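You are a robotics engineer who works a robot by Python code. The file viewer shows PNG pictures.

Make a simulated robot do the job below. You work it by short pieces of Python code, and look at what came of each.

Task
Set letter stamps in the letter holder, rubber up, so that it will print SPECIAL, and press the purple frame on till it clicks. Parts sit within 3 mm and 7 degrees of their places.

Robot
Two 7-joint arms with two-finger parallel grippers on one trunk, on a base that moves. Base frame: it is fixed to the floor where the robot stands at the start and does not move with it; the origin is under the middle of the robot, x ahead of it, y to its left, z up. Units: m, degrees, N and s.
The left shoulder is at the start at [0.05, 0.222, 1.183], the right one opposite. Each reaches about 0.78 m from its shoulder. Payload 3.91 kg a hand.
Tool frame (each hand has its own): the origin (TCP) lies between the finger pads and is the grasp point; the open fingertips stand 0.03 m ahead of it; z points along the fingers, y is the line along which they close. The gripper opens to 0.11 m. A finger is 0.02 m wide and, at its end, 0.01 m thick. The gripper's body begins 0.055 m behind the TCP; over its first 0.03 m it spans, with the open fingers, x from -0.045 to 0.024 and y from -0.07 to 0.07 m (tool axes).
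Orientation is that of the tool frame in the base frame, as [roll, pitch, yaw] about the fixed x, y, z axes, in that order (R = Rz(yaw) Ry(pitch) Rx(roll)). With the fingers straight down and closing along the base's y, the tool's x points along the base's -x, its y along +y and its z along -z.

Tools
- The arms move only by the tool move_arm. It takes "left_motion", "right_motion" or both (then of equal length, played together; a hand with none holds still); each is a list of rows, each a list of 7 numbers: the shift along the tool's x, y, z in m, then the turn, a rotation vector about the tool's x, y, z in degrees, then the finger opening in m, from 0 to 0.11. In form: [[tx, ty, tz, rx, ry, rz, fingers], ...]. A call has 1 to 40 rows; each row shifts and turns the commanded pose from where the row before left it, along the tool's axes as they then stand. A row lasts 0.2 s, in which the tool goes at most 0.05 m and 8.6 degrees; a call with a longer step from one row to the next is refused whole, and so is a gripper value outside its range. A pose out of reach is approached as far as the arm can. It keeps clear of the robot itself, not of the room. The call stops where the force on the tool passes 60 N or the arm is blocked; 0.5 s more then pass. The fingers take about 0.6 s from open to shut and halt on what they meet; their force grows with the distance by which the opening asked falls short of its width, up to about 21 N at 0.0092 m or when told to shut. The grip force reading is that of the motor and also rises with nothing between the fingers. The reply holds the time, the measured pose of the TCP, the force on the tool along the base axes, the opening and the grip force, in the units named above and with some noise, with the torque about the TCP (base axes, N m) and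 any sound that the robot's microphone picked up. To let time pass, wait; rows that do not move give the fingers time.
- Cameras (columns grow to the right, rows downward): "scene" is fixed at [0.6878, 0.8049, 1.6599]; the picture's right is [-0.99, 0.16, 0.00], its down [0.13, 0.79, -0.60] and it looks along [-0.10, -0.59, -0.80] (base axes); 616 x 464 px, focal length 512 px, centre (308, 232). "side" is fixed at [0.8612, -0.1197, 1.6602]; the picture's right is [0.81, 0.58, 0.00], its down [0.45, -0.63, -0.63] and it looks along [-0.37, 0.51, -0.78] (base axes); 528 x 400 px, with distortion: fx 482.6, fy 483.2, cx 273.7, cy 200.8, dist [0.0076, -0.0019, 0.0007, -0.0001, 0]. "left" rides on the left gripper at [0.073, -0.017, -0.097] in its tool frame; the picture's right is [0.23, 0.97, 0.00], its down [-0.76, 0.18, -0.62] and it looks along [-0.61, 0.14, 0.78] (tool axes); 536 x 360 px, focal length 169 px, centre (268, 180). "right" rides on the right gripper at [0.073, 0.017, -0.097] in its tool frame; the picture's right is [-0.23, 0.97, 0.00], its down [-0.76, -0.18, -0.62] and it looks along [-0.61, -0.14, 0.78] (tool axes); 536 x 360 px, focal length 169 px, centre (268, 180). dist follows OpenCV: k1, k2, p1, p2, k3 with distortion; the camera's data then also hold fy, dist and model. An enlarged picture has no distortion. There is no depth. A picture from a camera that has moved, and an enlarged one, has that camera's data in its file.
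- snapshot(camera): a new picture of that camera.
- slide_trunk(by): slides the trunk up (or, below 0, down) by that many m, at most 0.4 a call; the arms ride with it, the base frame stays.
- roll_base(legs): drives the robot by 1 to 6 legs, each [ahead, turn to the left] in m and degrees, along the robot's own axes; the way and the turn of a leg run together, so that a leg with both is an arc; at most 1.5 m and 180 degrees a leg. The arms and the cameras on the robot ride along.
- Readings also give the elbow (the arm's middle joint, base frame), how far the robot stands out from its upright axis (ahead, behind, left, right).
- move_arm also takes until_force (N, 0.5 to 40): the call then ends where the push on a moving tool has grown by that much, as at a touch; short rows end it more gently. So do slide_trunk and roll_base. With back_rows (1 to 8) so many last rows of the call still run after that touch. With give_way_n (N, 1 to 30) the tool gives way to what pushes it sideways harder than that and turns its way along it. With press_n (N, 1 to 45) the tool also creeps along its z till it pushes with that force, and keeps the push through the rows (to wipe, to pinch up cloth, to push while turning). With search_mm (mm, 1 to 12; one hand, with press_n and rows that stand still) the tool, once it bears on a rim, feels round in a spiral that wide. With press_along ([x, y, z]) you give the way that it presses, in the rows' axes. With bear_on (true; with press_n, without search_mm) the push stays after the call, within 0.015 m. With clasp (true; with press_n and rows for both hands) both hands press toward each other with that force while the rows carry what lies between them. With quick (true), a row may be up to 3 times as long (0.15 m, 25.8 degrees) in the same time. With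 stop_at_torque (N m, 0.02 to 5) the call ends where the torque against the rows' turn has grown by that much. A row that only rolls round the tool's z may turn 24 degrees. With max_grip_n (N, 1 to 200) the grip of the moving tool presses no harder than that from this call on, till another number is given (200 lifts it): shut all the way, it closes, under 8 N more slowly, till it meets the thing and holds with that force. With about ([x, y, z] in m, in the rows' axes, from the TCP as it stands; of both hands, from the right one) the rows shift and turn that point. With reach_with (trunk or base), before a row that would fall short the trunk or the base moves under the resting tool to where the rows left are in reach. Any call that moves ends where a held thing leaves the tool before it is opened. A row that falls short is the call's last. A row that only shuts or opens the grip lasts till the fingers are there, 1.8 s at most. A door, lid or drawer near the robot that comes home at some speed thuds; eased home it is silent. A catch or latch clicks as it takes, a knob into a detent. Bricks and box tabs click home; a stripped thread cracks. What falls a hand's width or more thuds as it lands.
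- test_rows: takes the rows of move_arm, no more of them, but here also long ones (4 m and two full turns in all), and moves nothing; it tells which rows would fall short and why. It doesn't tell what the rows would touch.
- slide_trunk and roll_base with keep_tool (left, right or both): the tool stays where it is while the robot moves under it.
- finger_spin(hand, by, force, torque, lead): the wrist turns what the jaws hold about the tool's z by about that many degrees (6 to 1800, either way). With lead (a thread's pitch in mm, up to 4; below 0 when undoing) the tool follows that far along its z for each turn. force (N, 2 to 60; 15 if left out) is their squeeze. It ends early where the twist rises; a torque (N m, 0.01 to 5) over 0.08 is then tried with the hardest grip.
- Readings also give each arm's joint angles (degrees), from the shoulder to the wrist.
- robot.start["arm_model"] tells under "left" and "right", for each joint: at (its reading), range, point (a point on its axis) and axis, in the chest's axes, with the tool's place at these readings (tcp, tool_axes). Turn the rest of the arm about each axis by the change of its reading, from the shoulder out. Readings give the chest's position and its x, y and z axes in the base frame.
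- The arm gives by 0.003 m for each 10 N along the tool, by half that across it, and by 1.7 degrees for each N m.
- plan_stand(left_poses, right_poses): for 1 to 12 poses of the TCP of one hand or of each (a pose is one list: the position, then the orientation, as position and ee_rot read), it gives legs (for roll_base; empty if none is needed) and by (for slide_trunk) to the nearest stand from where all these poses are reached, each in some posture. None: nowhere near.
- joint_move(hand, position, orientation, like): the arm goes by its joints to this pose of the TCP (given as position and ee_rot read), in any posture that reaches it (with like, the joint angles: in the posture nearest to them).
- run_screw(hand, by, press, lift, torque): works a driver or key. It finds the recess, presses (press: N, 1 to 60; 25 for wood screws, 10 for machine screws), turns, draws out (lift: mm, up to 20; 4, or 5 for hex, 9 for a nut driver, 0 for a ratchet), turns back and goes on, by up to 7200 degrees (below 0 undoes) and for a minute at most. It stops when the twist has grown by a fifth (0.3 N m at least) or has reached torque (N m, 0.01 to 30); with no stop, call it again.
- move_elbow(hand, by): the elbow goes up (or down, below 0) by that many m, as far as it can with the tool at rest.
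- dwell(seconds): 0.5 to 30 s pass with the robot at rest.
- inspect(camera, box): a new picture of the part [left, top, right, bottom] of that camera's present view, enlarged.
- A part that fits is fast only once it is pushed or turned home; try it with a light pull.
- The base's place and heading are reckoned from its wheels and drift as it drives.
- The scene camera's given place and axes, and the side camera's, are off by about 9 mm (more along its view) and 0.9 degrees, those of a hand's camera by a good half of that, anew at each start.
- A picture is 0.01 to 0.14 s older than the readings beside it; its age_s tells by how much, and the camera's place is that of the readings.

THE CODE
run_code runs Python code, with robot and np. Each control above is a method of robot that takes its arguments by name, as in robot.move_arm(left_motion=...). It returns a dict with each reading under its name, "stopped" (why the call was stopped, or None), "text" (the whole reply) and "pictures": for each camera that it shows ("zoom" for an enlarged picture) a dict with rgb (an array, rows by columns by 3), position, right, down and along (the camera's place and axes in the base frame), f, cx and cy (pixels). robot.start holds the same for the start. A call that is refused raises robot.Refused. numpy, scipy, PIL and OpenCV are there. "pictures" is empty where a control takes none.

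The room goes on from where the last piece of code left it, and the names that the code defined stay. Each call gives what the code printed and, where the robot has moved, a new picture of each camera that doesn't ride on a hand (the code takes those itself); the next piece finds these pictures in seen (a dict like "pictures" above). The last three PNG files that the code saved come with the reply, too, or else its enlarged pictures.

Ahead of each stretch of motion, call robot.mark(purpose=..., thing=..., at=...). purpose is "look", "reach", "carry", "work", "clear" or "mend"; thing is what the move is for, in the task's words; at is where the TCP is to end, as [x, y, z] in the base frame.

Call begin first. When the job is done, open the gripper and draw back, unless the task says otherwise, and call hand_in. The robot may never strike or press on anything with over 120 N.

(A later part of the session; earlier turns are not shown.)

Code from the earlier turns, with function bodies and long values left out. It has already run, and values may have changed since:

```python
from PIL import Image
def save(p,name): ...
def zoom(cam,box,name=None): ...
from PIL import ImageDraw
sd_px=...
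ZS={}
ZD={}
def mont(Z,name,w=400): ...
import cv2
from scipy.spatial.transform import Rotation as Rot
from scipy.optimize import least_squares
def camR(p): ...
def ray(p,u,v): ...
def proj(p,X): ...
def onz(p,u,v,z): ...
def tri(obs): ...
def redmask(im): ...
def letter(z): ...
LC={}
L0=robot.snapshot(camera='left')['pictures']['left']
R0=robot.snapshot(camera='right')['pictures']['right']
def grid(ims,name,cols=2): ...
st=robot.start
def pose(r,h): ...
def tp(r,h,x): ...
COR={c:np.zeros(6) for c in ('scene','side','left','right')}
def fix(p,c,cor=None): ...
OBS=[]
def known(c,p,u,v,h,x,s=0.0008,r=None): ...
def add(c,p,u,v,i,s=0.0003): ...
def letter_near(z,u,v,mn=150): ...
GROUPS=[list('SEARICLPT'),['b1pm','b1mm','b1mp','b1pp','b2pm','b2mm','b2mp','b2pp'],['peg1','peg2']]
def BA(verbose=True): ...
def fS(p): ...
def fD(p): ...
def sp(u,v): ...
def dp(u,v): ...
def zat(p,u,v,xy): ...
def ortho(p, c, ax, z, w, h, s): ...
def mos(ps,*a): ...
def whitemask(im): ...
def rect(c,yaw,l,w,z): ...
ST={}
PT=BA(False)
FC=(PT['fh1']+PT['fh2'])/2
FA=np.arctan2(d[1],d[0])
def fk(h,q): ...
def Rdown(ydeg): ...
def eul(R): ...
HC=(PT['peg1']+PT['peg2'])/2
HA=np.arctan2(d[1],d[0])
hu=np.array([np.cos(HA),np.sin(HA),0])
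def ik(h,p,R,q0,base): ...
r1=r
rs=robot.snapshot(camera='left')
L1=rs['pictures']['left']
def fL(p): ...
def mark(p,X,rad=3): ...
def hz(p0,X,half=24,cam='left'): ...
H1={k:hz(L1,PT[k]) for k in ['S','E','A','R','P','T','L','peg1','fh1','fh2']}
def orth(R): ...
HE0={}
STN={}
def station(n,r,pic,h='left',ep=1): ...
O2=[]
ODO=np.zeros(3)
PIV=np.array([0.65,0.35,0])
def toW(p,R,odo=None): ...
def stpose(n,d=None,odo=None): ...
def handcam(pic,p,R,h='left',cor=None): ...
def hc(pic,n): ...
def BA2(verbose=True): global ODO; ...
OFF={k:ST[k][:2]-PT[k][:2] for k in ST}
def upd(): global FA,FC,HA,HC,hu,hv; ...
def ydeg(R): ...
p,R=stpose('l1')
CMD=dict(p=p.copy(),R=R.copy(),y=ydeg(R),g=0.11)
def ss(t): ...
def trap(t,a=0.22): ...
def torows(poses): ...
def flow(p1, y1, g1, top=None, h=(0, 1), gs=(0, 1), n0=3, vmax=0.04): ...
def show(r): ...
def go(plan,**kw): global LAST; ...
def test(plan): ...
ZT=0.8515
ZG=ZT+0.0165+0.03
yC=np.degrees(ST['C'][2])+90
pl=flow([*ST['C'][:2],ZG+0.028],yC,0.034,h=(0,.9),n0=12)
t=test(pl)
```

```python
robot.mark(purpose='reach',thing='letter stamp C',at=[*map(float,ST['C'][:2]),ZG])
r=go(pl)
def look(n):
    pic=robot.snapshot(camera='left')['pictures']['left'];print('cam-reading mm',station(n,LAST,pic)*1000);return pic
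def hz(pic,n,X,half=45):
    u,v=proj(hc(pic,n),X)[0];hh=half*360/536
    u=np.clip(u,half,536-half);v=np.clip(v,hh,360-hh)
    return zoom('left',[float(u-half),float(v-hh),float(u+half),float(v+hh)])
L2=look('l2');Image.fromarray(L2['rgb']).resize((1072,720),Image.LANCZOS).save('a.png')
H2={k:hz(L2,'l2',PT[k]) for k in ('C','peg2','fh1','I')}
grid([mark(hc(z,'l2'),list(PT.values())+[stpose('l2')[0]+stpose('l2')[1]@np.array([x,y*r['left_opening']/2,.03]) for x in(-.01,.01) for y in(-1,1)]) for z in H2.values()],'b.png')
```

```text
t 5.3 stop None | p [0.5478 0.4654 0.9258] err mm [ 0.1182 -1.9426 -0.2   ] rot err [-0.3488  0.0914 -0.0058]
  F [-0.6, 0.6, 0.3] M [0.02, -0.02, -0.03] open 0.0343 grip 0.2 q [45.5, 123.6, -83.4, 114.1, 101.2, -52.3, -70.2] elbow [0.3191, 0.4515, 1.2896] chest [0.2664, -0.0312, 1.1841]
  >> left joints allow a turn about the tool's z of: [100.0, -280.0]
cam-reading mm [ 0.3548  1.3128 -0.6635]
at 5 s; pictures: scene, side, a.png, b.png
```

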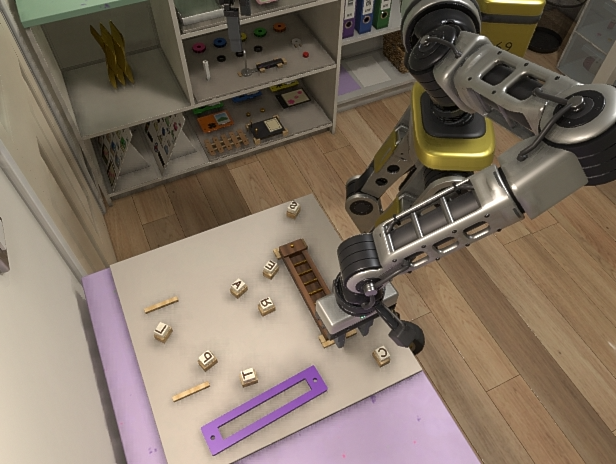

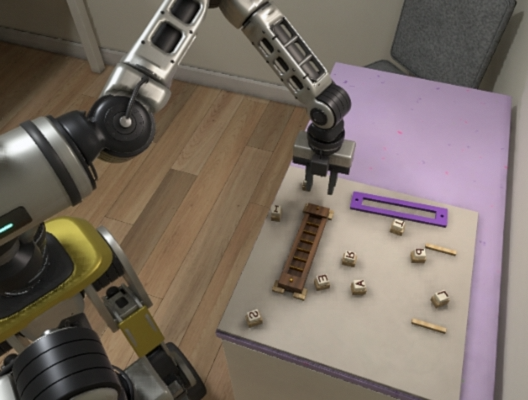

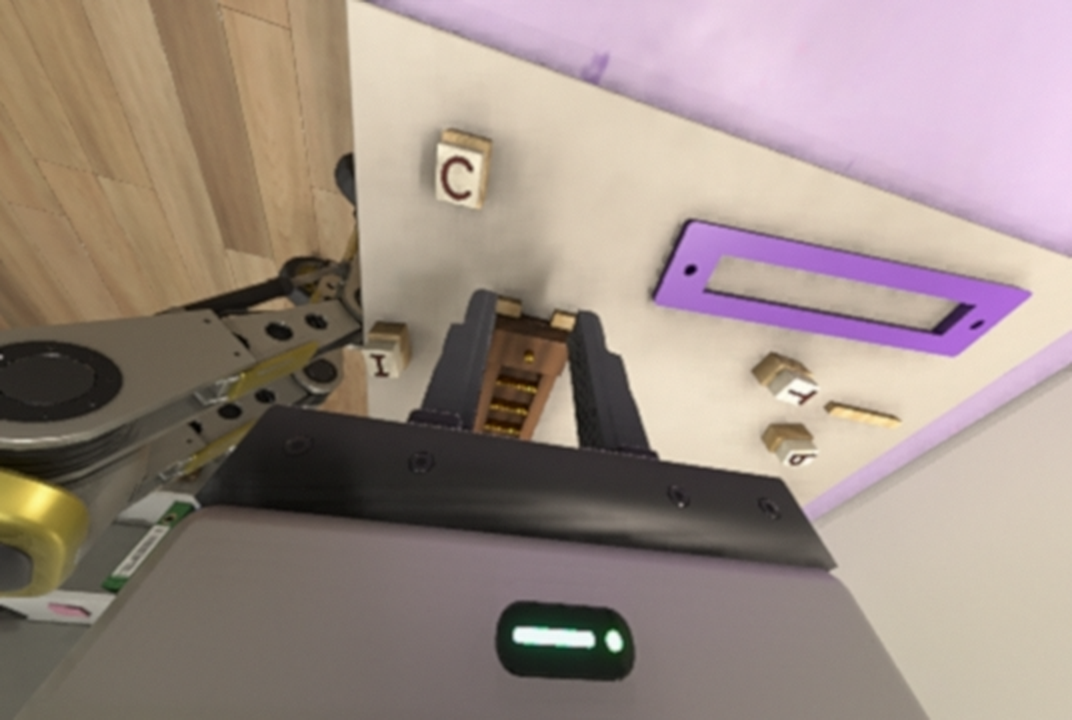

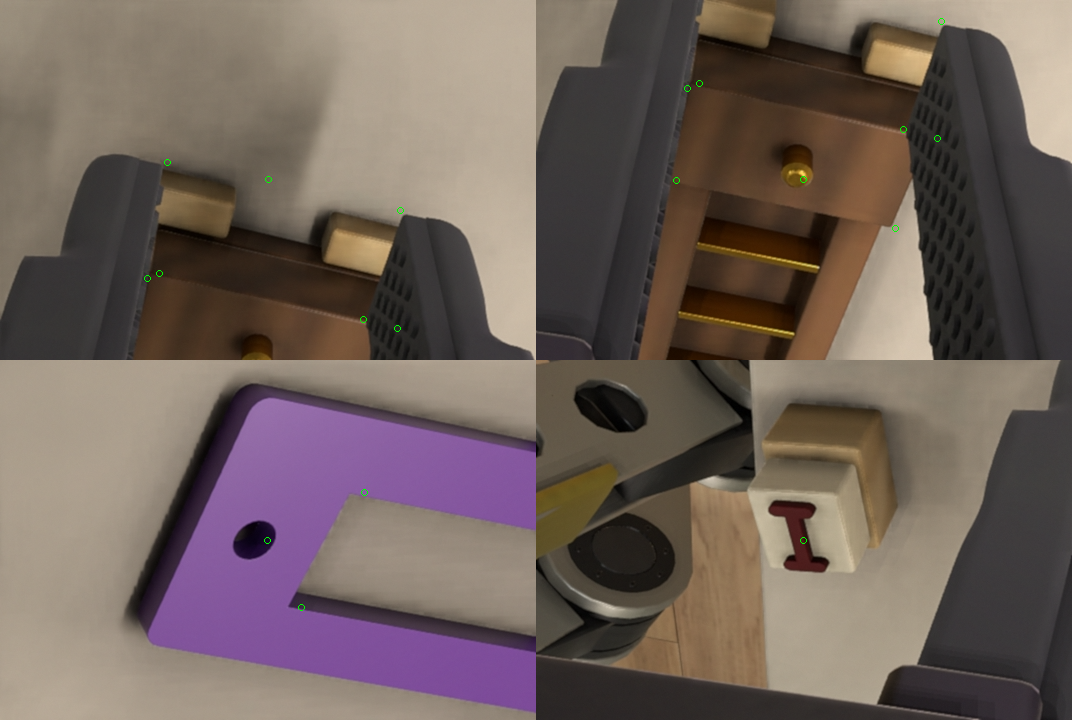

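```python
zc=zoom('scene',[381-30,356-23,381+30,356+23]);hcz=zoom('left',[232-45,86-30,232+45,86+30])
uC=letter_near(zc,308,200);uH=letter_near(hcz,268,190)
X,e=tri([(fS(zc),*uC),(hc(hcz,'l2'),*uH)]);print(X,e,onz(fS(zc),*uC,PT['C'][2]),onz(hc(hcz,'l2'),*uH,PT['C'][2]))
for k,(u,v) in sd_px.items():
    if k=='C':continue
    z=zoom('side',[u-28,v-21,u+28,v+21]);xx,yy=letter(z);print(k,round(xx.mean()-LC[k][1][1],1),round(yy.mean()-LC[k][1][2],1))
O2[:]=[(*o[:5],'C0' if isinstance(o[5],str) and o[5]=='C' else o[5],o[6]) for o in O2];PT['C0']=PT['C'].copy();PT['C']=X;GROUPS[0].append('C0')
O2.append(('scene',zc,*uC,None,'C',.0003));O2.append(('left',hcz,*uH,'l2','C',.0002))
O2.append(('left',H2['I'],*letter_near(H2['I'],268,180),'l2','I',.0002))
O2.append(('left',H2['peg2'],795-536,178,'l2','peg2',.0002));O2.append(('left',H2['peg2'],890-536,227,'l2','b2pm',.0003))
for k,(u,v) in {'fh1':(254,540-360),'fw1p':(351,493-360),'fw1m':(288,606-360)}.items(): O2.append(('left',H2['fh1'],u,v,'l2',k,.0002))
for k in 'TP':
    z=hz(L2,'l2',PT[k]);O2.append(('left',z,*letter_near(z,268,180),'l2',k,.0004))
BA2()
grid([ortho(fS(zc),PT['C'],np.radians(-90),0.8765,0.04,0.04,10000),ortho(hc(hcz,'l2'),PT['C'],np.radians(-90),0.8765,0.04,0.04,10000)],'a.png')
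g1=zoom('side',[295,160,351,202]);tips=[stpose('l2')[0]+stpose('l2')[1]@np.array([x,y*r['left_opening']/2,.03]) for x in(-.01,.01) for y in(-1,1)]
g2=zoom('scene',[320,315,380,361]);grid([mark(fD(g1),tips),mark(fS(g2),tips)],'b.png')
```

```text
[0.4936 0.4883 0.8599] [np.float64(0.002343535658414054), np.float64(0.0023435356584140775)] [0.4992 0.4935 0.878 ] [0.4937 0.4951 0.878 ]
S -0.0 -0.1
E -0.1 -0.0
A -0.0 -0.0
R -0.2 0.0
I -0.2 -0.3
L -0.1 -0.0
P -0.1 -0.1
T -0.1 -0.0
scene [ 7.414  -4.319   2.4044] [-0.4404  0.3321 -0.7363]
side [ 0.9645 -5.9318  4.6812] [-0.0913 -0.4581  0.257 ]
left [ 1.3061 -2.4897 -4.8182] [-0.0135 -0.1511  0.0626]
right [0.6592 1.3543 2.0773] [ 0.1876 -0.0952 -0.1289]
odo [1.8512 0.1181] -0.3331270759680913 [0.8736 0.9196]
l0 [-0.0062 -0.3113 -0.1547] [-0.0104 -0.0025 -0.0307]
r0 [ 0.105   0.279  -0.3564] [-0.0009  0.0149  0.0061]
l1 [-0.3226 -0.322   0.0591] [-0.0148 -0.0054  0.0031]
l2 [0.3519 0.324  0.4077] [ 0.0184 -0.0164  0.0189]
C [0.4951 0.4954 0.8775] [ 1.5517  7.164  17.656 ] [0.8521 0.9324 0.7423]
L [0.8538 0.4015 0.8775] [ 0.0367  0.4382 -0.395 ] [1.1434 1.0938 0.7366]
peg1 [0.6164 0.2645 0.8802] [ 0.0169  0.1519 -0.3262] [0.7559 0.7543 0.7441]
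peg2 [0.5654 0.4346 0.8801] [-0.1517  0.2082 -0.3193] [0.7843 0.809  0.7307]
fh1 [0.614  0.5155 0.8582] [-0.2787  0.1436 -0.4451] [0.9094 0.933  0.7903]
rms 0.5687880058620477
big scene None C 4.089357111329692
big left l2 C 0.6644800944027102
at 5 s; pictures: a.png, b.png
```

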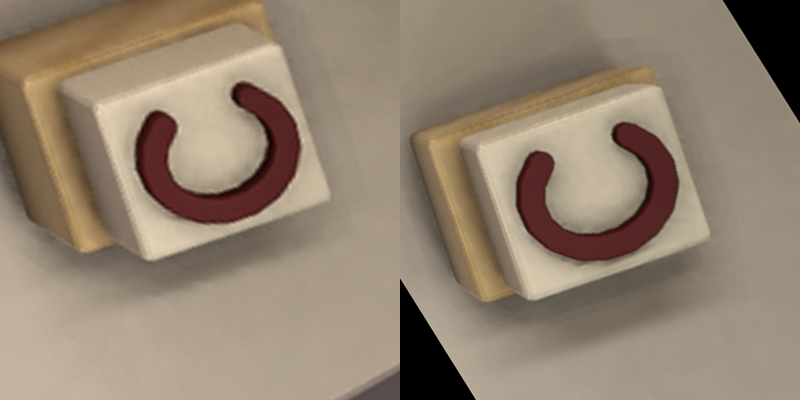

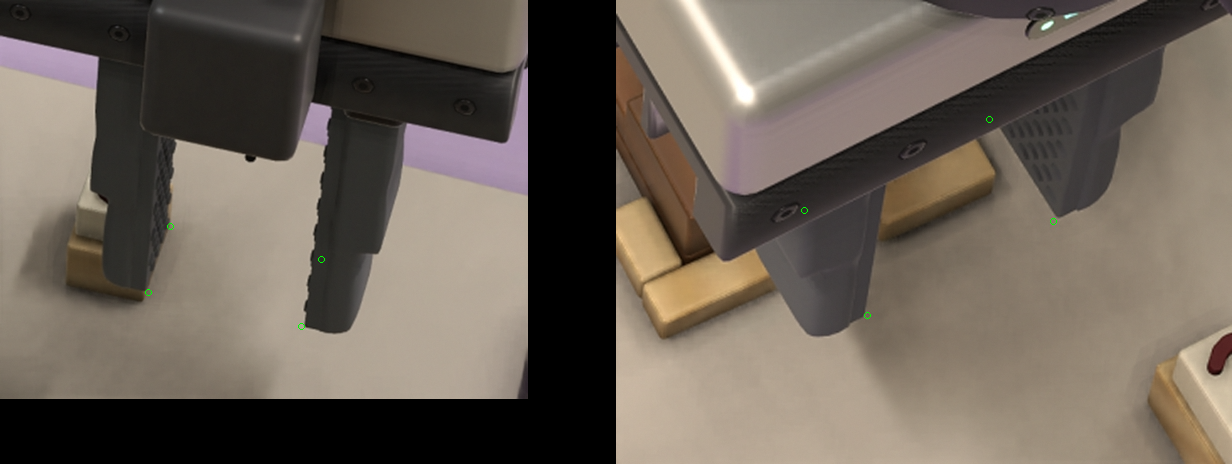

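```python
print(zc['age_s'],hcz['age_s'])
import time
for i in range(2):
    a_=zoom('scene',[381-40,356-30,381+40,356+30]);b_=zoom('left',[232-45,86-30,232+45,86+30])
    print(a_['age_s'],b_['age_s'],b_['position'],onz(fS(a_),*letter_near(a_,308,200),PT['I'][2]),onz(hc(b_,'l2'),*letter_near(b_,268,190),PT['I'][2]))
    time.sleep(0.5)
grid([a_['rgb'],b_['rgb']],'a.png')
```

```text
0.087 0.029
0.087 0.029 [0.5066 0.5304 1.022 ] [0.4988 0.4936 0.8776] [0.4947 0.496  0.8776]
0.087 0.029 [0.5066 0.5304 1.022 ] [0.4988 0.4936 0.8776] [0.4947 0.496  0.8776]
at 5 s; pictures: a.png
```

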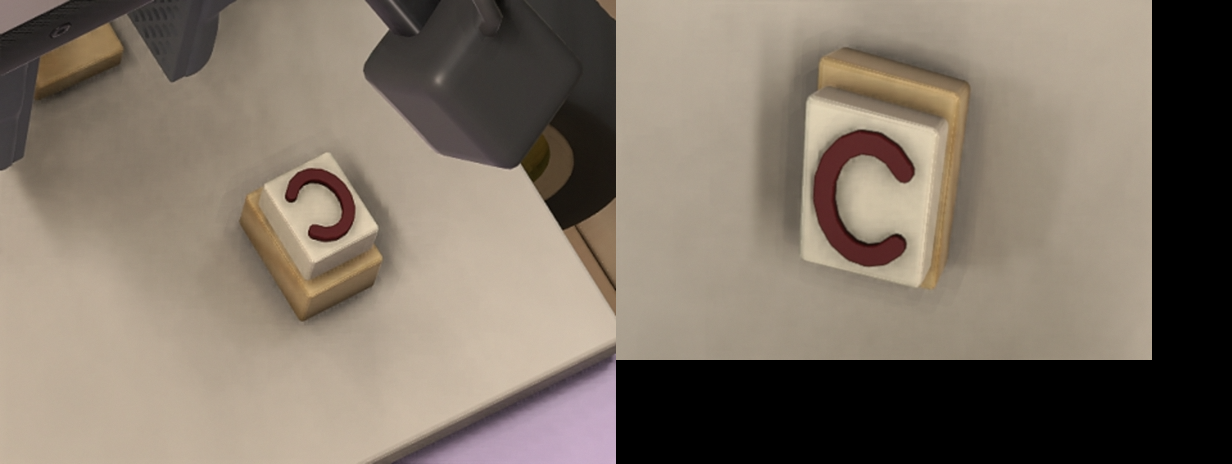

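```python
O2[:]=[o for o in O2 if not(isinstance(o[5],str) and o[5]=='C')]
LAST=robot.dwell(seconds=0.5);show(LAST)
L3=look('l3')
a_=zoom('scene',[385-40,358-30,385+40,358+30]);b_=zoom('left',[222-60,80-40,222+60,80+40])
print(a_['age_s'],b_['age_s'],b_['position'],onz(fS(a_),*letter_near(a_,308,200),PT['I'][2]),onz(hc(b_,'l3'),*letter_near(b_,268,190),PT['I'][2]))
grid([a_['rgb'],b_['rgb']],'a.png')
```

```text
t 5.9 stop None | p [0.5488 0.466  0.9259] err mm [ 1.1461 -1.2751 -0.1   ] rot err [-0.3487  0.0915 -0.0337]
  F [-0.6, 0.2, 0.7] M [0.0, 0.05, -0.03] open 0.0343 grip 0.1 q [45.5, 123.6, -83.3, 114.1, 101.2, -52.4, -70.1] elbow [0.3181, 0.448, 1.29] chest [0.2665, -0.0312, 1.184]
cam-reading mm [ 0.3067  1.2684 -0.6786]
0.066 0.041 [0.5067 0.5302 1.0221] [0.4845 0.5017 0.8776] [0.4843 0.5015 0.8776]
at 6 s; pictures: scene, side, a.png
```

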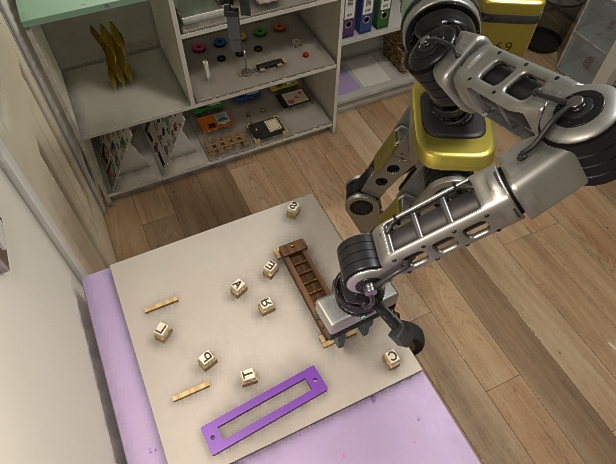

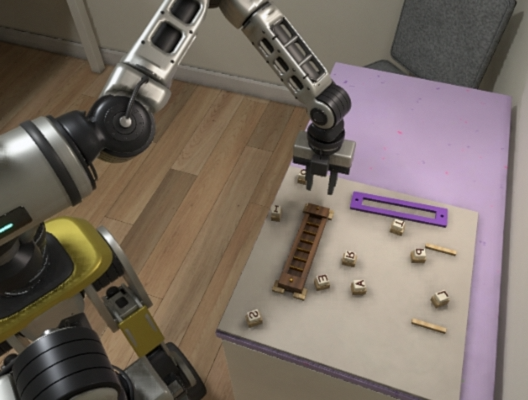

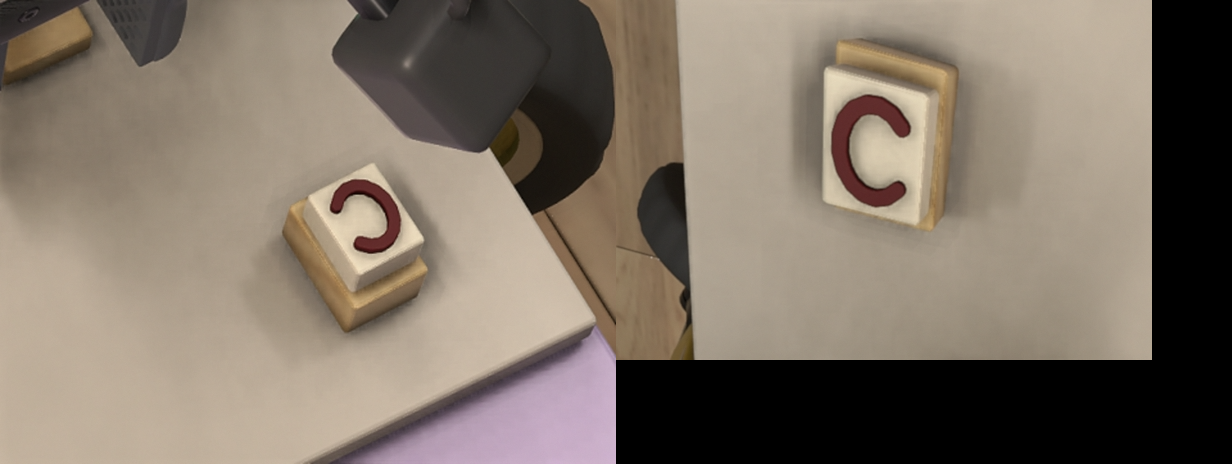

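```python
PT['C']=np.array([0.4844,0.5016,0.8776])
O2.append(('scene',a_,*letter_near(a_,308,200),None,'C',.0003));O2.append(('left',b_,*letter_near(b_,268,190),'l2','C',.0002))
del STN['l3']
BA2();upd()
def sync(n):
    p,R=stpose(n);y=ydeg(R);y+=360*round((CMD['y']-y)/360);CMD.update(p=p.copy(),R=R.copy(),y=y)
sync('l2')
ZT=PT['I'][2]-0.0262;ZG=ZT+0.0168+0.03;print(ZT,ZG,ST['C'])
robot.mark(purpose='reach',thing='letter stamp C',at=[*map(float,ST['C'][:2]),float(ZG)])
pl=flow([*ST['C'][:2],ZG],yC,0.034,top=CMD['p'][2],h=(0,.62),n0=11);print(np.array([q for q,_,_ in pl[0]]))
r=go(pl)
L4=look('l4');z=hz(L4,'l4',PT['C']-[0,0,.005]);z2=zoom('scene',[391-30,358-23,391+30,358+23]);z3=zoom('side',[301-28,176-21,301+28,176+21])
grid([mark(hc(z,'l4'),[PT['C']]),z2['rgb'],z3['rgb']],'a.png')
```

```text
scene [ 6.7785 -3.9072  2.5853] [-0.4166  0.3687 -0.7434]
side [ 0.8851 -5.9678  4.6743] [-0.0956 -0.4525  0.2626]
left [ 1.3275 -2.5107 -4.8544] [-0.021  -0.1605  0.0649]
right [0.6686 1.3545 2.0654] [ 0.1886 -0.0998 -0.1284]
odo [1.7884 0.1933] -0.3473456545769722 [0.8697 0.9206]
l0 [-0.0001 -0.296  -0.2154] [-0.0073  0.0024 -0.0286]
r0 [ 0.0954  0.2609 -0.348 ] [-0.0014  0.015   0.0061]
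l1 [-0.2512 -0.3606  0.0398] [-0.0186 -0.0036  0.0115]
l2 [0.2784 0.3639 0.4977] [ 0.0123 -0.0194  0.0083]
C [0.4844 0.5019 0.8775] [ 0.0189  0.3117 -0.0896] [0.8101 0.8622 0.7477]
L [0.8538 0.4015 0.8775] [ 0.0169 -0.0336 -0.0411] [1.1467 1.0906 0.7421]
peg1 [0.6164 0.2645 0.8802] [ 0.0034 -0.0127 -0.0699] [0.7566 0.7521 0.75  ]
peg2 [0.5654 0.4346 0.88  ] [-0.0032 -0.016  -0.0851] [0.7853 0.8064 0.7364]
fh1 [0.614  0.5156 0.8582] [ 0.0447  0.0338 -0.0726] [0.9099 0.9309 0.7948]
rms 0.4030403211445248
0.8513561098368263 0.8981561098368264 [ 0.4855  0.5024 -1.2392]
[[0.5451 0.4694 0.926 ]
 [0.5341 0.4755 0.926 ]
 [0.5222 0.4821 0.926 ]
 [0.5102 0.4887 0.926 ]
 [0.4983 0.4954 0.926 ]
 [0.4882 0.5009 0.926 ]
 [0.4855 0.5024 0.9253]
 [0.4855 0.5024 0.9193]
 [0.4855 0.5024 0.9102]
 [0.4855 0.5024 0.9018]
 [0.4855 0.5024 0.8982]]
t 8.3 stop None | p [0.4866 0.5016 0.8972] err mm [ 1.1045 -0.8329 -0.9561] rot err [ 0.3457  0.2246 -0.047 ]
  F [0.4, 0.6, -0.3] M [-0.02, 0.01, -0.04] open 0.0343 grip 0.1 q [48.2, 128.4, -97.8, 112.4, 102.1, -43.2, -81.2] elbow [0.2935, 0.4442, 1.2949] chest [0.2665, -0.0312, 1.184]
  >> left joints allow a turn about the tool's z of: [90.0, -290.0]
cam-reading mm [-0.3581  0.7778  0.3856]
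at 8 s; pictures: scene, side, a.png
```

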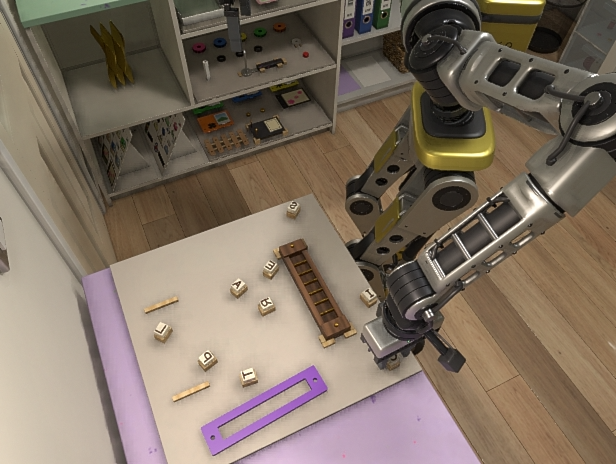

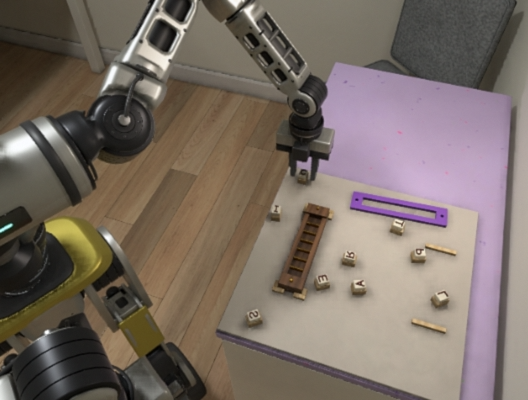

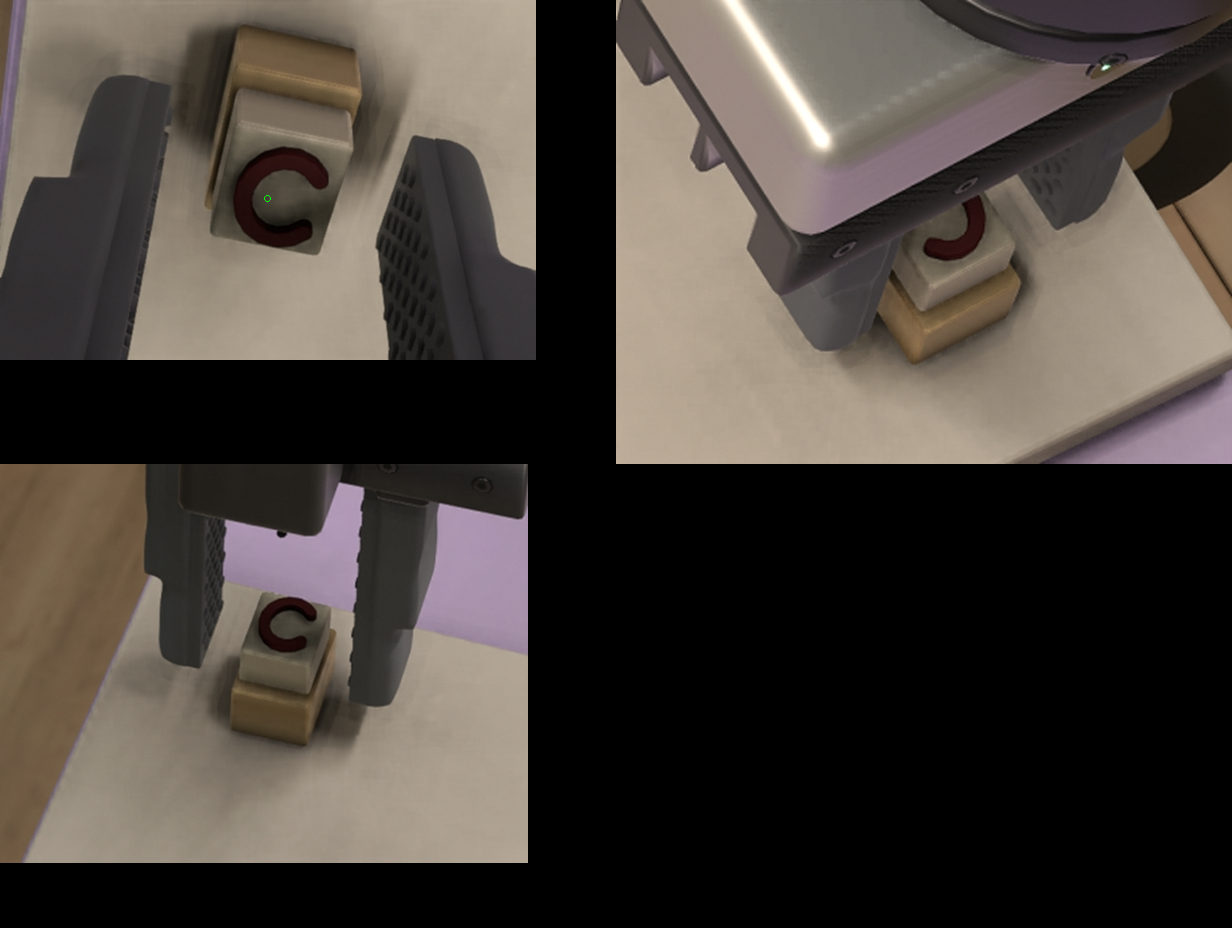

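```python
O2.append(('left',z,*letter_near(z,268,190),'l4','C',.0002));O2.append(('side',z3,*letter_near(z3,285,160),None,'C',.0003))
def hold(g,dz=0,n=1):
    return [(CMD['p']+[0,0,dz*(i+1)/n],CMD['R'],g) for i in range(n)],CMD['y']
robot.mark(purpose='reach',thing='letter stamp C',at=[*map(float,CMD['p'])])
r=go(hold(0.0,0.0006,3))
L5=look('l5');zg=hz(L5,'l5',PT['C']-[0,0,.005]);z3=zoom('side',[301-28,176-21,301+28,176+21]);grid([zg['rgb'],z3['rgb']],'a.png')
ZR=PT['b1pm'][2]-0.0075
def pocket(k): return HC+hu*0.022*('SPECIAL'.index(k)-3)
YH=np.degrees(HA)
pl=flow([*pocket('C')[:2],ZG+0.0185],YH,0.0,top=0.943,h=(.1,.82),n0=12);t=test(pl)
```

```text
Traceback (most recent call last):
  File "code25", line 1, in <module>
    O2.append(('left',z,*letter_near(z,268,190),'l4','C',.0002));O2.append(('side',z3,*letter_near(z3,285,160),None,'C',.0003))
                         ~~~~~~~~~~~^^^^^^^^^^^
  File "code9", line 11, in letter_near
    return best[1:3]
           ~~~~^^^^^
TypeError: 'NoneType' object is not subscriptable
at 8 s; pictures: none, as the robot has not moved
```

```python
def redmask(im):
    a=im.astype(float);r,g,b=a[...,0],a[...,1],a[...,2]
    return (r>1.55*g)&(b>0.8*g)&(r>22)
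O2.append(('left',z,*letter_near(z,268,190),'l4','C',.0002));O2.append(('side',z3,*letter_near(z3,285,160),None,'C',.0003));print([o[2:4] for o in O2[-2:]])
def hold(g,dz=0,n=1):
    return [(CMD['p']+[0,0,dz*(i+1)/n],CMD['R'],g) for i in range(n)],CMD['y']
r=go(hold(0.0,0.0006,3))
L5=look('l5');zg=hz(L5,'l5',PT['C']-[0,0,.005]);z3=zoom('side',[301-28,176-21,301+28,176+21]);grid([zg['rgb'],z3['rgb']],'a.png')
ZR=PT['b1pm'][2]-0.0075
def pocket(k): return HC+hu*0.022*('SPECIAL'.index(k)-3)
YH=np.degrees(HA)
pl=flow([*pocket('C')[:2],ZG+0.0185],YH,0.0,top=0.943,h=(.1,.82),n0=12);t=test(pl)
```

```text
[(np.float64(275.2267904509284), np.float64(191.2950928381963)), (np.float64(283.3520179372197), np.float64(158.3822869955157))]
t 9.3 stop None | p [0.4858 0.502  0.8976] err mm [ 0.3069 -0.428  -1.1561] rot err [ 0.3457  0.2246 -0.047 ]
  F [0.4, -1.0, -0.1] M [-0.02, 0.01, 0.04] open 0.0159 grip 21.0 q [48.1, 128.5, -97.7, 112.4, 102.1, -43.3, -81.3] elbow [0.2904, 0.4401, 1.2965] chest [0.2665, -0.0312, 1.184]
  >> left joints allow a turn about the tool's z of: [90.0, -290.0]
cam-reading mm [ 0.9487 -0.5492  0.6115]
19 rows: every row is in reach
at 9 s; pictures: scene, side, a.png
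```

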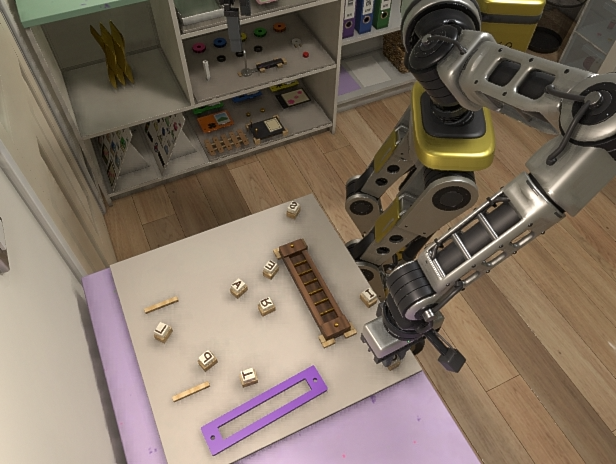

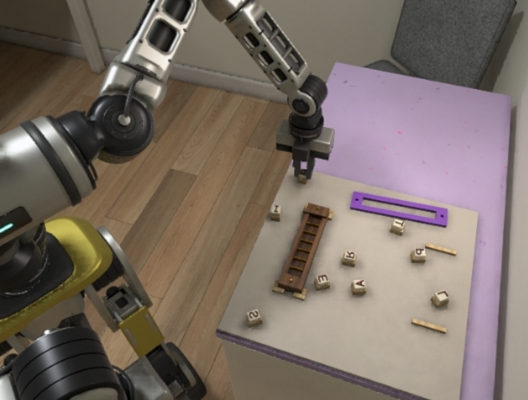

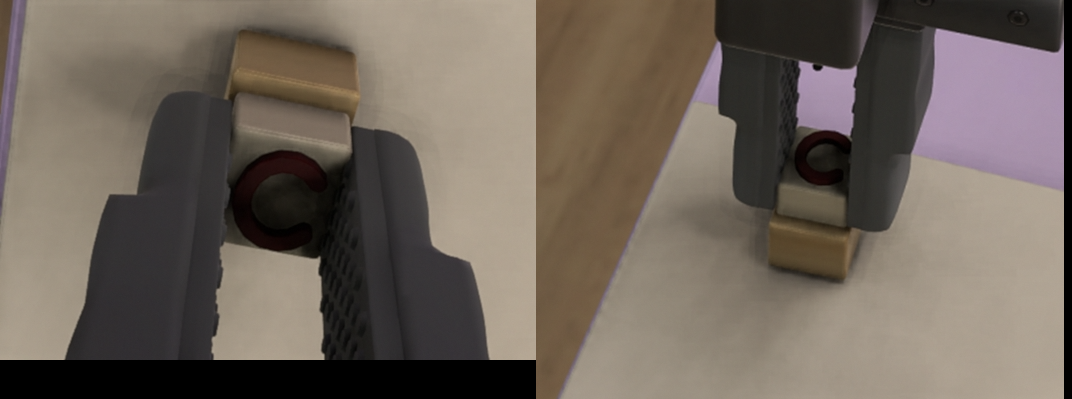

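```python
robot.mark(purpose='carry',thing='letter stamp C',at=[*map(float,pocket('C')[:2]),float(ZG+0.006)])
r=go(pl)
L6=look('l6');Image.fromarray(L6['rgb']).resize((1072,720),Image.LANCZOS).save('a.png')
def fz(cam,X,half=30):
    p=fix(st['pictures'][cam],cam);u,v=proj(p,X)[0];hh=half*.755
    return zoom(cam,[float(u-half),float(v-hh),float(u+half),float(v+hh)])
pk=np.r_[pocket('C')[:2],0.868]
zh=hz(L6,'l6',pk);zs_=fz('scene',pk);zd_=fz('side',pk,28)
Image.fromarray(zh['rgb']).resize((1072,720),Image.LANCZOS).save('b.png');grid([zs_['rgb'],zd_['rgb']],'c.png')
```

```text
t 13.3 stop None | p [0.5922 0.3504 0.9156] err mm [ 1.3     0.8086 -1.0561] rot err [ 0.249  -0.1342 -0.0278]
  F [0.0, 0.1, -1.1] M [0.02, 0.0, -0.01] open 0.0161 grip 20.9 q [28.2, 113.5, -61.3, 127.6, 88.4, -53.4, 50.2] elbow [0.3839, 0.4572, 1.2785] chest [0.2663, -0.0307, 1.1834]
  >> left joints allow a turn about the tool's z of: [220.0, -120.0]
cam-reading mm [-1.2295 -0.1001  0.3455]
at 13 s; pictures: scene, side, a.png, b.png, c.png
```

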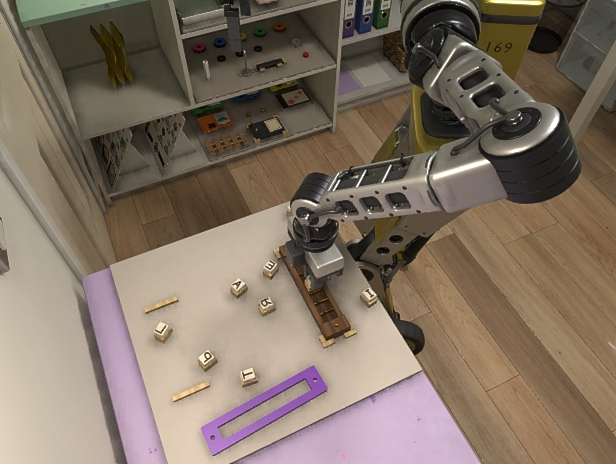

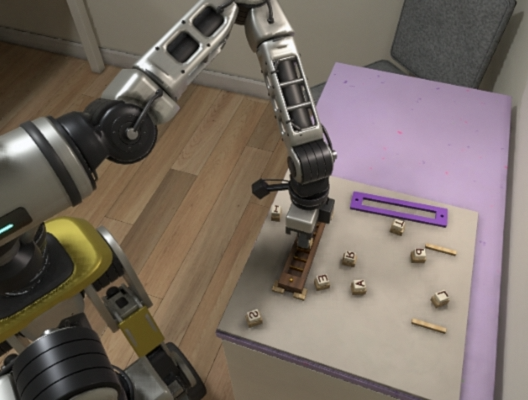

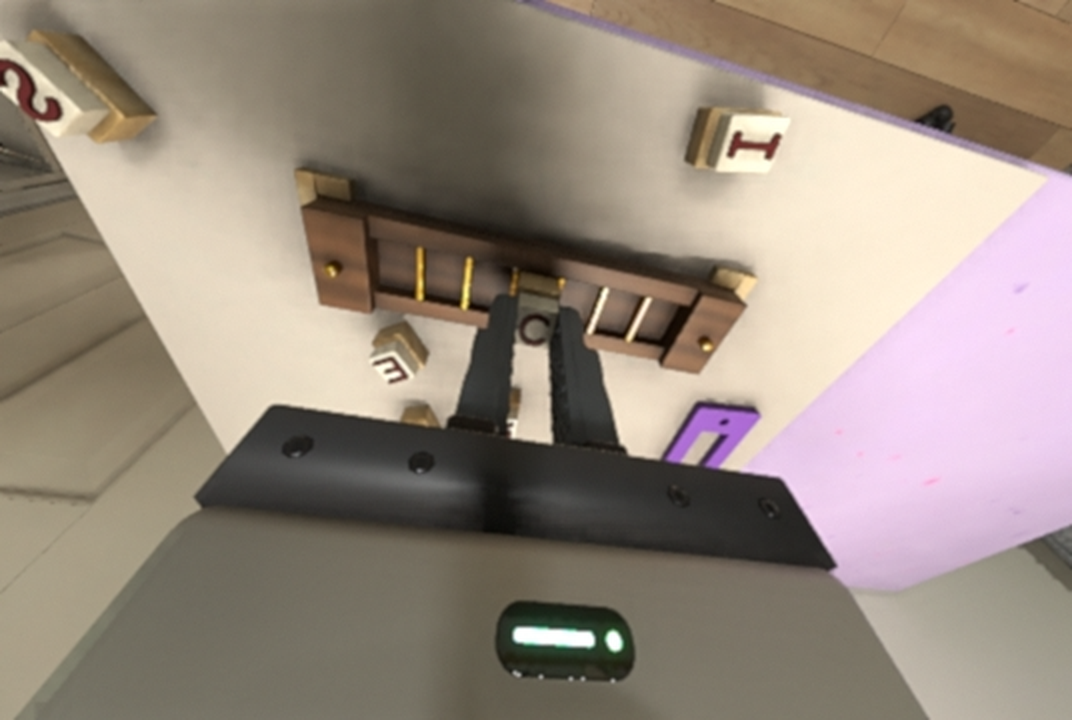

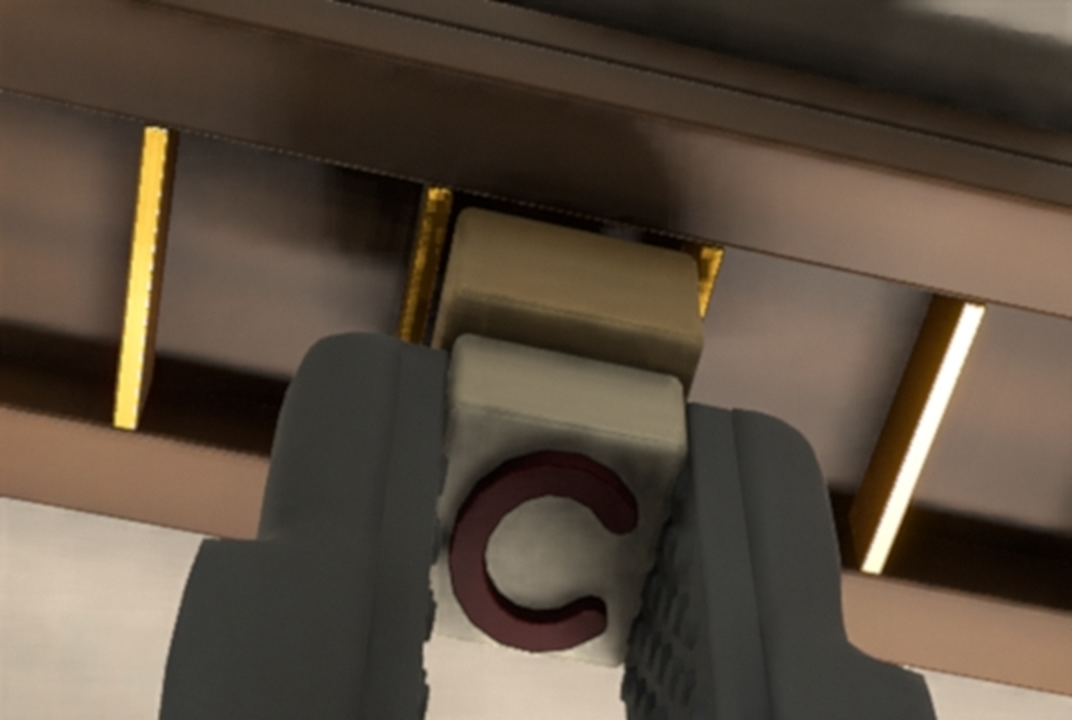

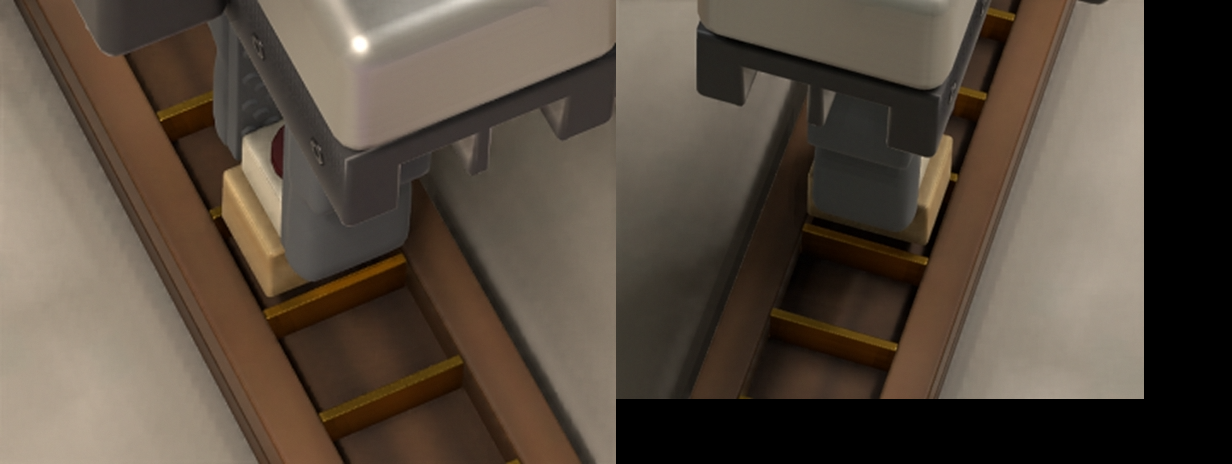

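```python
def Rz(a): return Rot.from_rotvec([0,0,a]).as_matrix()
def box(c,R,half,r=0): return dict(c=np.array(c,float),R=R,h=np.array(half,float),r=r)
def occl(cam,X,boxes,shrink=0.0004):
    o=np.zeros(len(X),bool)
    for b in boxes:
        a=(cam-b['c'])@b['R'];d=(X-cam)@b['R'];d=np.where(abs(d)<1e-9,1e-9,d);h=b['h']-b.get('s',shrink)
        t1=(-h-a)/d;t2=(h-a)/d;tn=np.minimum(t1,t2).max(1);tf=np.maximum(t1,t2).min(1)
        o|=(tn<tf)&(tn<1)&(tf>0)
    return o
def handboxes(p,R,g):
    B=[]
    for s in(-1,1):
        B+=[box(p+R@[0,s*(g/2+.005),-.0125],R,[.0105,.0055,.0435]),box(p+R@[0,s*(g/2+.008),-.023],R,[.0125,.008,.034])]
    B+=[box(p+R@[0,0,-.09],R,[.027,.072,.037]),box(p+R@[-.033,0,-.085],R,[.014,.02,.032]),box(p+R@[0,0,-.18],R,[.045,.045,.07])]
    for b in B: b['s']=-0.0003
    return B
def boxsil(b,cam,step=0.001,only=None):
    # silhouette samples of a rounded box: local points and tangents
    a=(cam-b['c'])@b['R'];h=b['h']-b['r'];out=[]
    for ax in range(3):
        j,k=(ax+1)%3,(ax+2)%3
        for sj in(-1,1):
            for sk in(-1,1):
                fj=sj*a[j]>b['h'][j];fk_=sk*a[k]>b['h'][k]
                if fj==fk_: continue
                for t in np.linspace(-.85,.85,max(3,int(2*h[ax]/step))): out.append((ax,j,k,sj,sk,t))
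    return out
def silpts(b,cam,S):
    a=(cam-b['c'])@b['R'];h=b['h']-b['r'];S=np.array(S);n=len(S);I=np.arange(n);ax,j,k=S[:,:3].astype(int).T
    P=np.zeros((n,3));T=np.zeros((n,3));O=np.zeros((n,3));P[I,ax]=S[:,5]*h[ax];P[I,j]=S[:,3]*h[j];P[I,k]=S[:,4]*h[k];T[I,ax]=1;O[I,j]=S[:,3];O[I,k]=S[:,4]
    N=np.cross(T,P-a);N/=np.linalg.norm(N,axis=1)[:,None];N*=np.sign((N*O).sum(1))[:,None]
    return b['c']+(P+N*b['r'])@b['R'].T,T@b['R'].T
def prep(p):
    if '_l' not in p: p['_l']=cv2.GaussianBlur(np.log(p['rgb'].astype(np.float32)+12),(0,0),0.9)
    return p['_l']
def samp(im,uv): return cv2.remap(im,(uv[...,0]-.5).astype(np.float32),(uv[...,1]-.5).astype(np.float32),cv2.INTER_LINEAR,borderMode=cv2.BORDER_REPLICATE)
def frame2d(p,X,T):
    uv=proj(p,X);t=proj(p,X+T*1e-4)-uv;t/=np.linalg.norm(t,axis=1)[:,None]
    sc=np.linalg.norm(proj(p,X+np.cross(T,(X-p['position'])/np.linalg.norm(X-p['position'],axis=1)[:,None])*1e-4)-uv,axis=1)*1e4
    return uv,t,np.c_[-t[:,1],t[:,0]],np.maximum(sc,p['f']/np.linalg.norm(X-p['position'],axis=1))
def resp(p,uv,t,n,d):
    im=prep(p);g=0
    for k in(-2,0,2):
        q=uv[:,None]+n[:,None]*d[...,None]+t[:,None]*k
        g=g+samp(im,q+n[:,None]*.8)-samp(im,q-n[:,None]*.8)
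    return np.linalg.norm(g/3,axis=-1)
def inside(p,uv,m=5): H,W=p['rgb'].shape[:2];return (uv[:,0]>m)&(uv[:,0]<W-m)&(uv[:,1]>m)&(uv[:,1]<H-m)
def match(p,X,T,w):
    uv,t,n,sc=frame2d(p,X,T);u=np.linspace(-1,1,41);d=u[None]*(w*sc)[:,None];g=resp(p,uv,t,n,d)
    i=(g*(1-.35*u**2)).argmax(1);I=np.arange(len(X));ok=(i>0)&(i<40)&(g[I,i]>0.03)&inside(p,uv)
    return uv+n*d[I,i][:,None],n,sc,ok*np.clip(g[I,i]/0.12,0,1)
def efit(model,x0,sig,ws=(.0012,.0007,.0004,.0003),xp=None):
    # model(x,sel) -> list of (cam,X,T), sel
    x=np.array(x0,float);xp=x.copy() if xp is None else xp;sig=np.array(sig)
    for w in ws:
        L,sel=model(x,None);M=[match(p,X,T,w) for p,X,T in L]
        def res(x,raw=False):
            L,_=model(x,sel);r=[((proj(p,X)-m[0])*m[1]).sum(1)/m[2]*m[3] for (p,X,T),m in zip(L,M)]
            return r if raw else np.r_[np.concatenate(r)/max(w/4,.0001)/2,(x-xp)/sig]
        s=least_squares(res,x,loss='cauchy',f_scale=.6,x_scale=sig,max_nfev=20);x=s.x
    r=np.concatenate(res(x,True));return x,np.sqrt(np.diag(np.linalg.pinv(s.jac.T@s.jac))),(len(r),float(np.median(abs(r))*1000)),model(x,sel)[0]
def over(p,X,s=2,col=(0,255,0)):
    im=Image.fromarray(p['rgb']);im=im.resize((im.size[0]*s,im.size[1]*s),Image.LANCZOS);d=ImageDraw.Draw(im)
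    for u,v in proj(p,X)*s: d.ellipse([u-1,v-1,u+1,v+1],fill=col)
    return im
DIM=np.array([.026,.019,.015,.020,.017,.025,.001,.001]) # base l,w,h; rubber l,w,top; bevels
def stampboxes(c,R,D=None):
    D=DIM if D is None else D;c=np.array(c)
    return [box(c+R@[0,0,D[2]/2],R,D[:3]/2,D[6]),box(c+R@[0,0,(D[2]+D[5])/2],R,[D[3]/2,D[4]/2,(D[5]-D[2])/2],D[7])]
def stampmodel(cams,c,R,occ,sel,D=None):
    B=stampboxes(c,R,D);L=[];ns=[]
    for i,p in enumerate(cams):
        Xs=[];Ts=[];s_=[]
        for j,b in enumerate(B):
            if sel is None:
                S=boxsil(b,p['position']);X,T=silpts(b,p['position'],S);v=~occl(p['position'],X,occ+[B[1-j]])&inside(p,proj(p,X));S=[q for q,k in zip(S,v) if k]
            else: S=sel[i][j]
            s_.append(S)
            if S: X,T=silpts(b,p['position'],S);Xs.append(X);Ts.append(T)
        ns.append(s_)
        if Xs: L.append((p,np.concatenate(Xs),np.concatenate(Ts)))
    return L,ns
def shifted(p,d): q=dict(p);prep(p);q['_l']=p['_l'];q['position']=p['position']+camR(p)@[d[0],d[1],0];return q
for k in 'EAR':
    cams=[fS(ZS[k]),fD(ZD[k]),hc(H1[k],'l1')]
    x0=np.r_[ST[k][:2],ZT,ST[k][2],DIM,np.zeros(4)] if k in ST else np.r_[PT[k][:2]+[-.0007,0],ZT,np.radians(18.5),DIM,np.zeros(4)]
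    def m(x,sel): return stampmodel([cams[0],shifted(cams[1],x[12:14]),shifted(cams[2],x[14:16])],x[:3],Rz(x[3]),[],sel,x[4:12])
    x,sd,q,Ls=efit(m,x0,[.002]*3+[.05]+[.002]*6+[.0005]*2+[.0003]*4);print(k,x[:3],np.degrees(x[3]),x[4:]*1000,q)
grid([over(p,X).crop((p['rgb'].shape[1]-260,p['rgb'].shape[0]-260,p['rgb'].shape[1]+260,p['rgb'].shape[0]+300)) for p,X,T in Ls],'a.png',3)
```

```text
E [0.6613 0.3009 0.8496] -130.73691995811492 [24.2958 17.3214 14.925  18.6186 16.769  24.5543 -1.9022 -0.4249 -0.1895
 -0.0553 -0.1441 -0.011 ] (616, 0.04408859506943)
A [0.7221 0.332  0.8502] -140.15822179941034 [25.6428 18.8125 14.7252 19.745  16.807  25.7619  0.7567  0.7627 -0.0173
 -0.2634  0.0326 -0.2746] (503, 0.033911241738180345)
R [0.6769 0.3756 0.8496] 19.592158560282066 [25.7379 18.0247 14.9435 19.9855 17.0224 25.5904  0.0545  1.084  -0.133
 -0.0634 -0.0531 -0.4328] (504, 0.045211707215582604)
at 13 s; pictures: a.png
```

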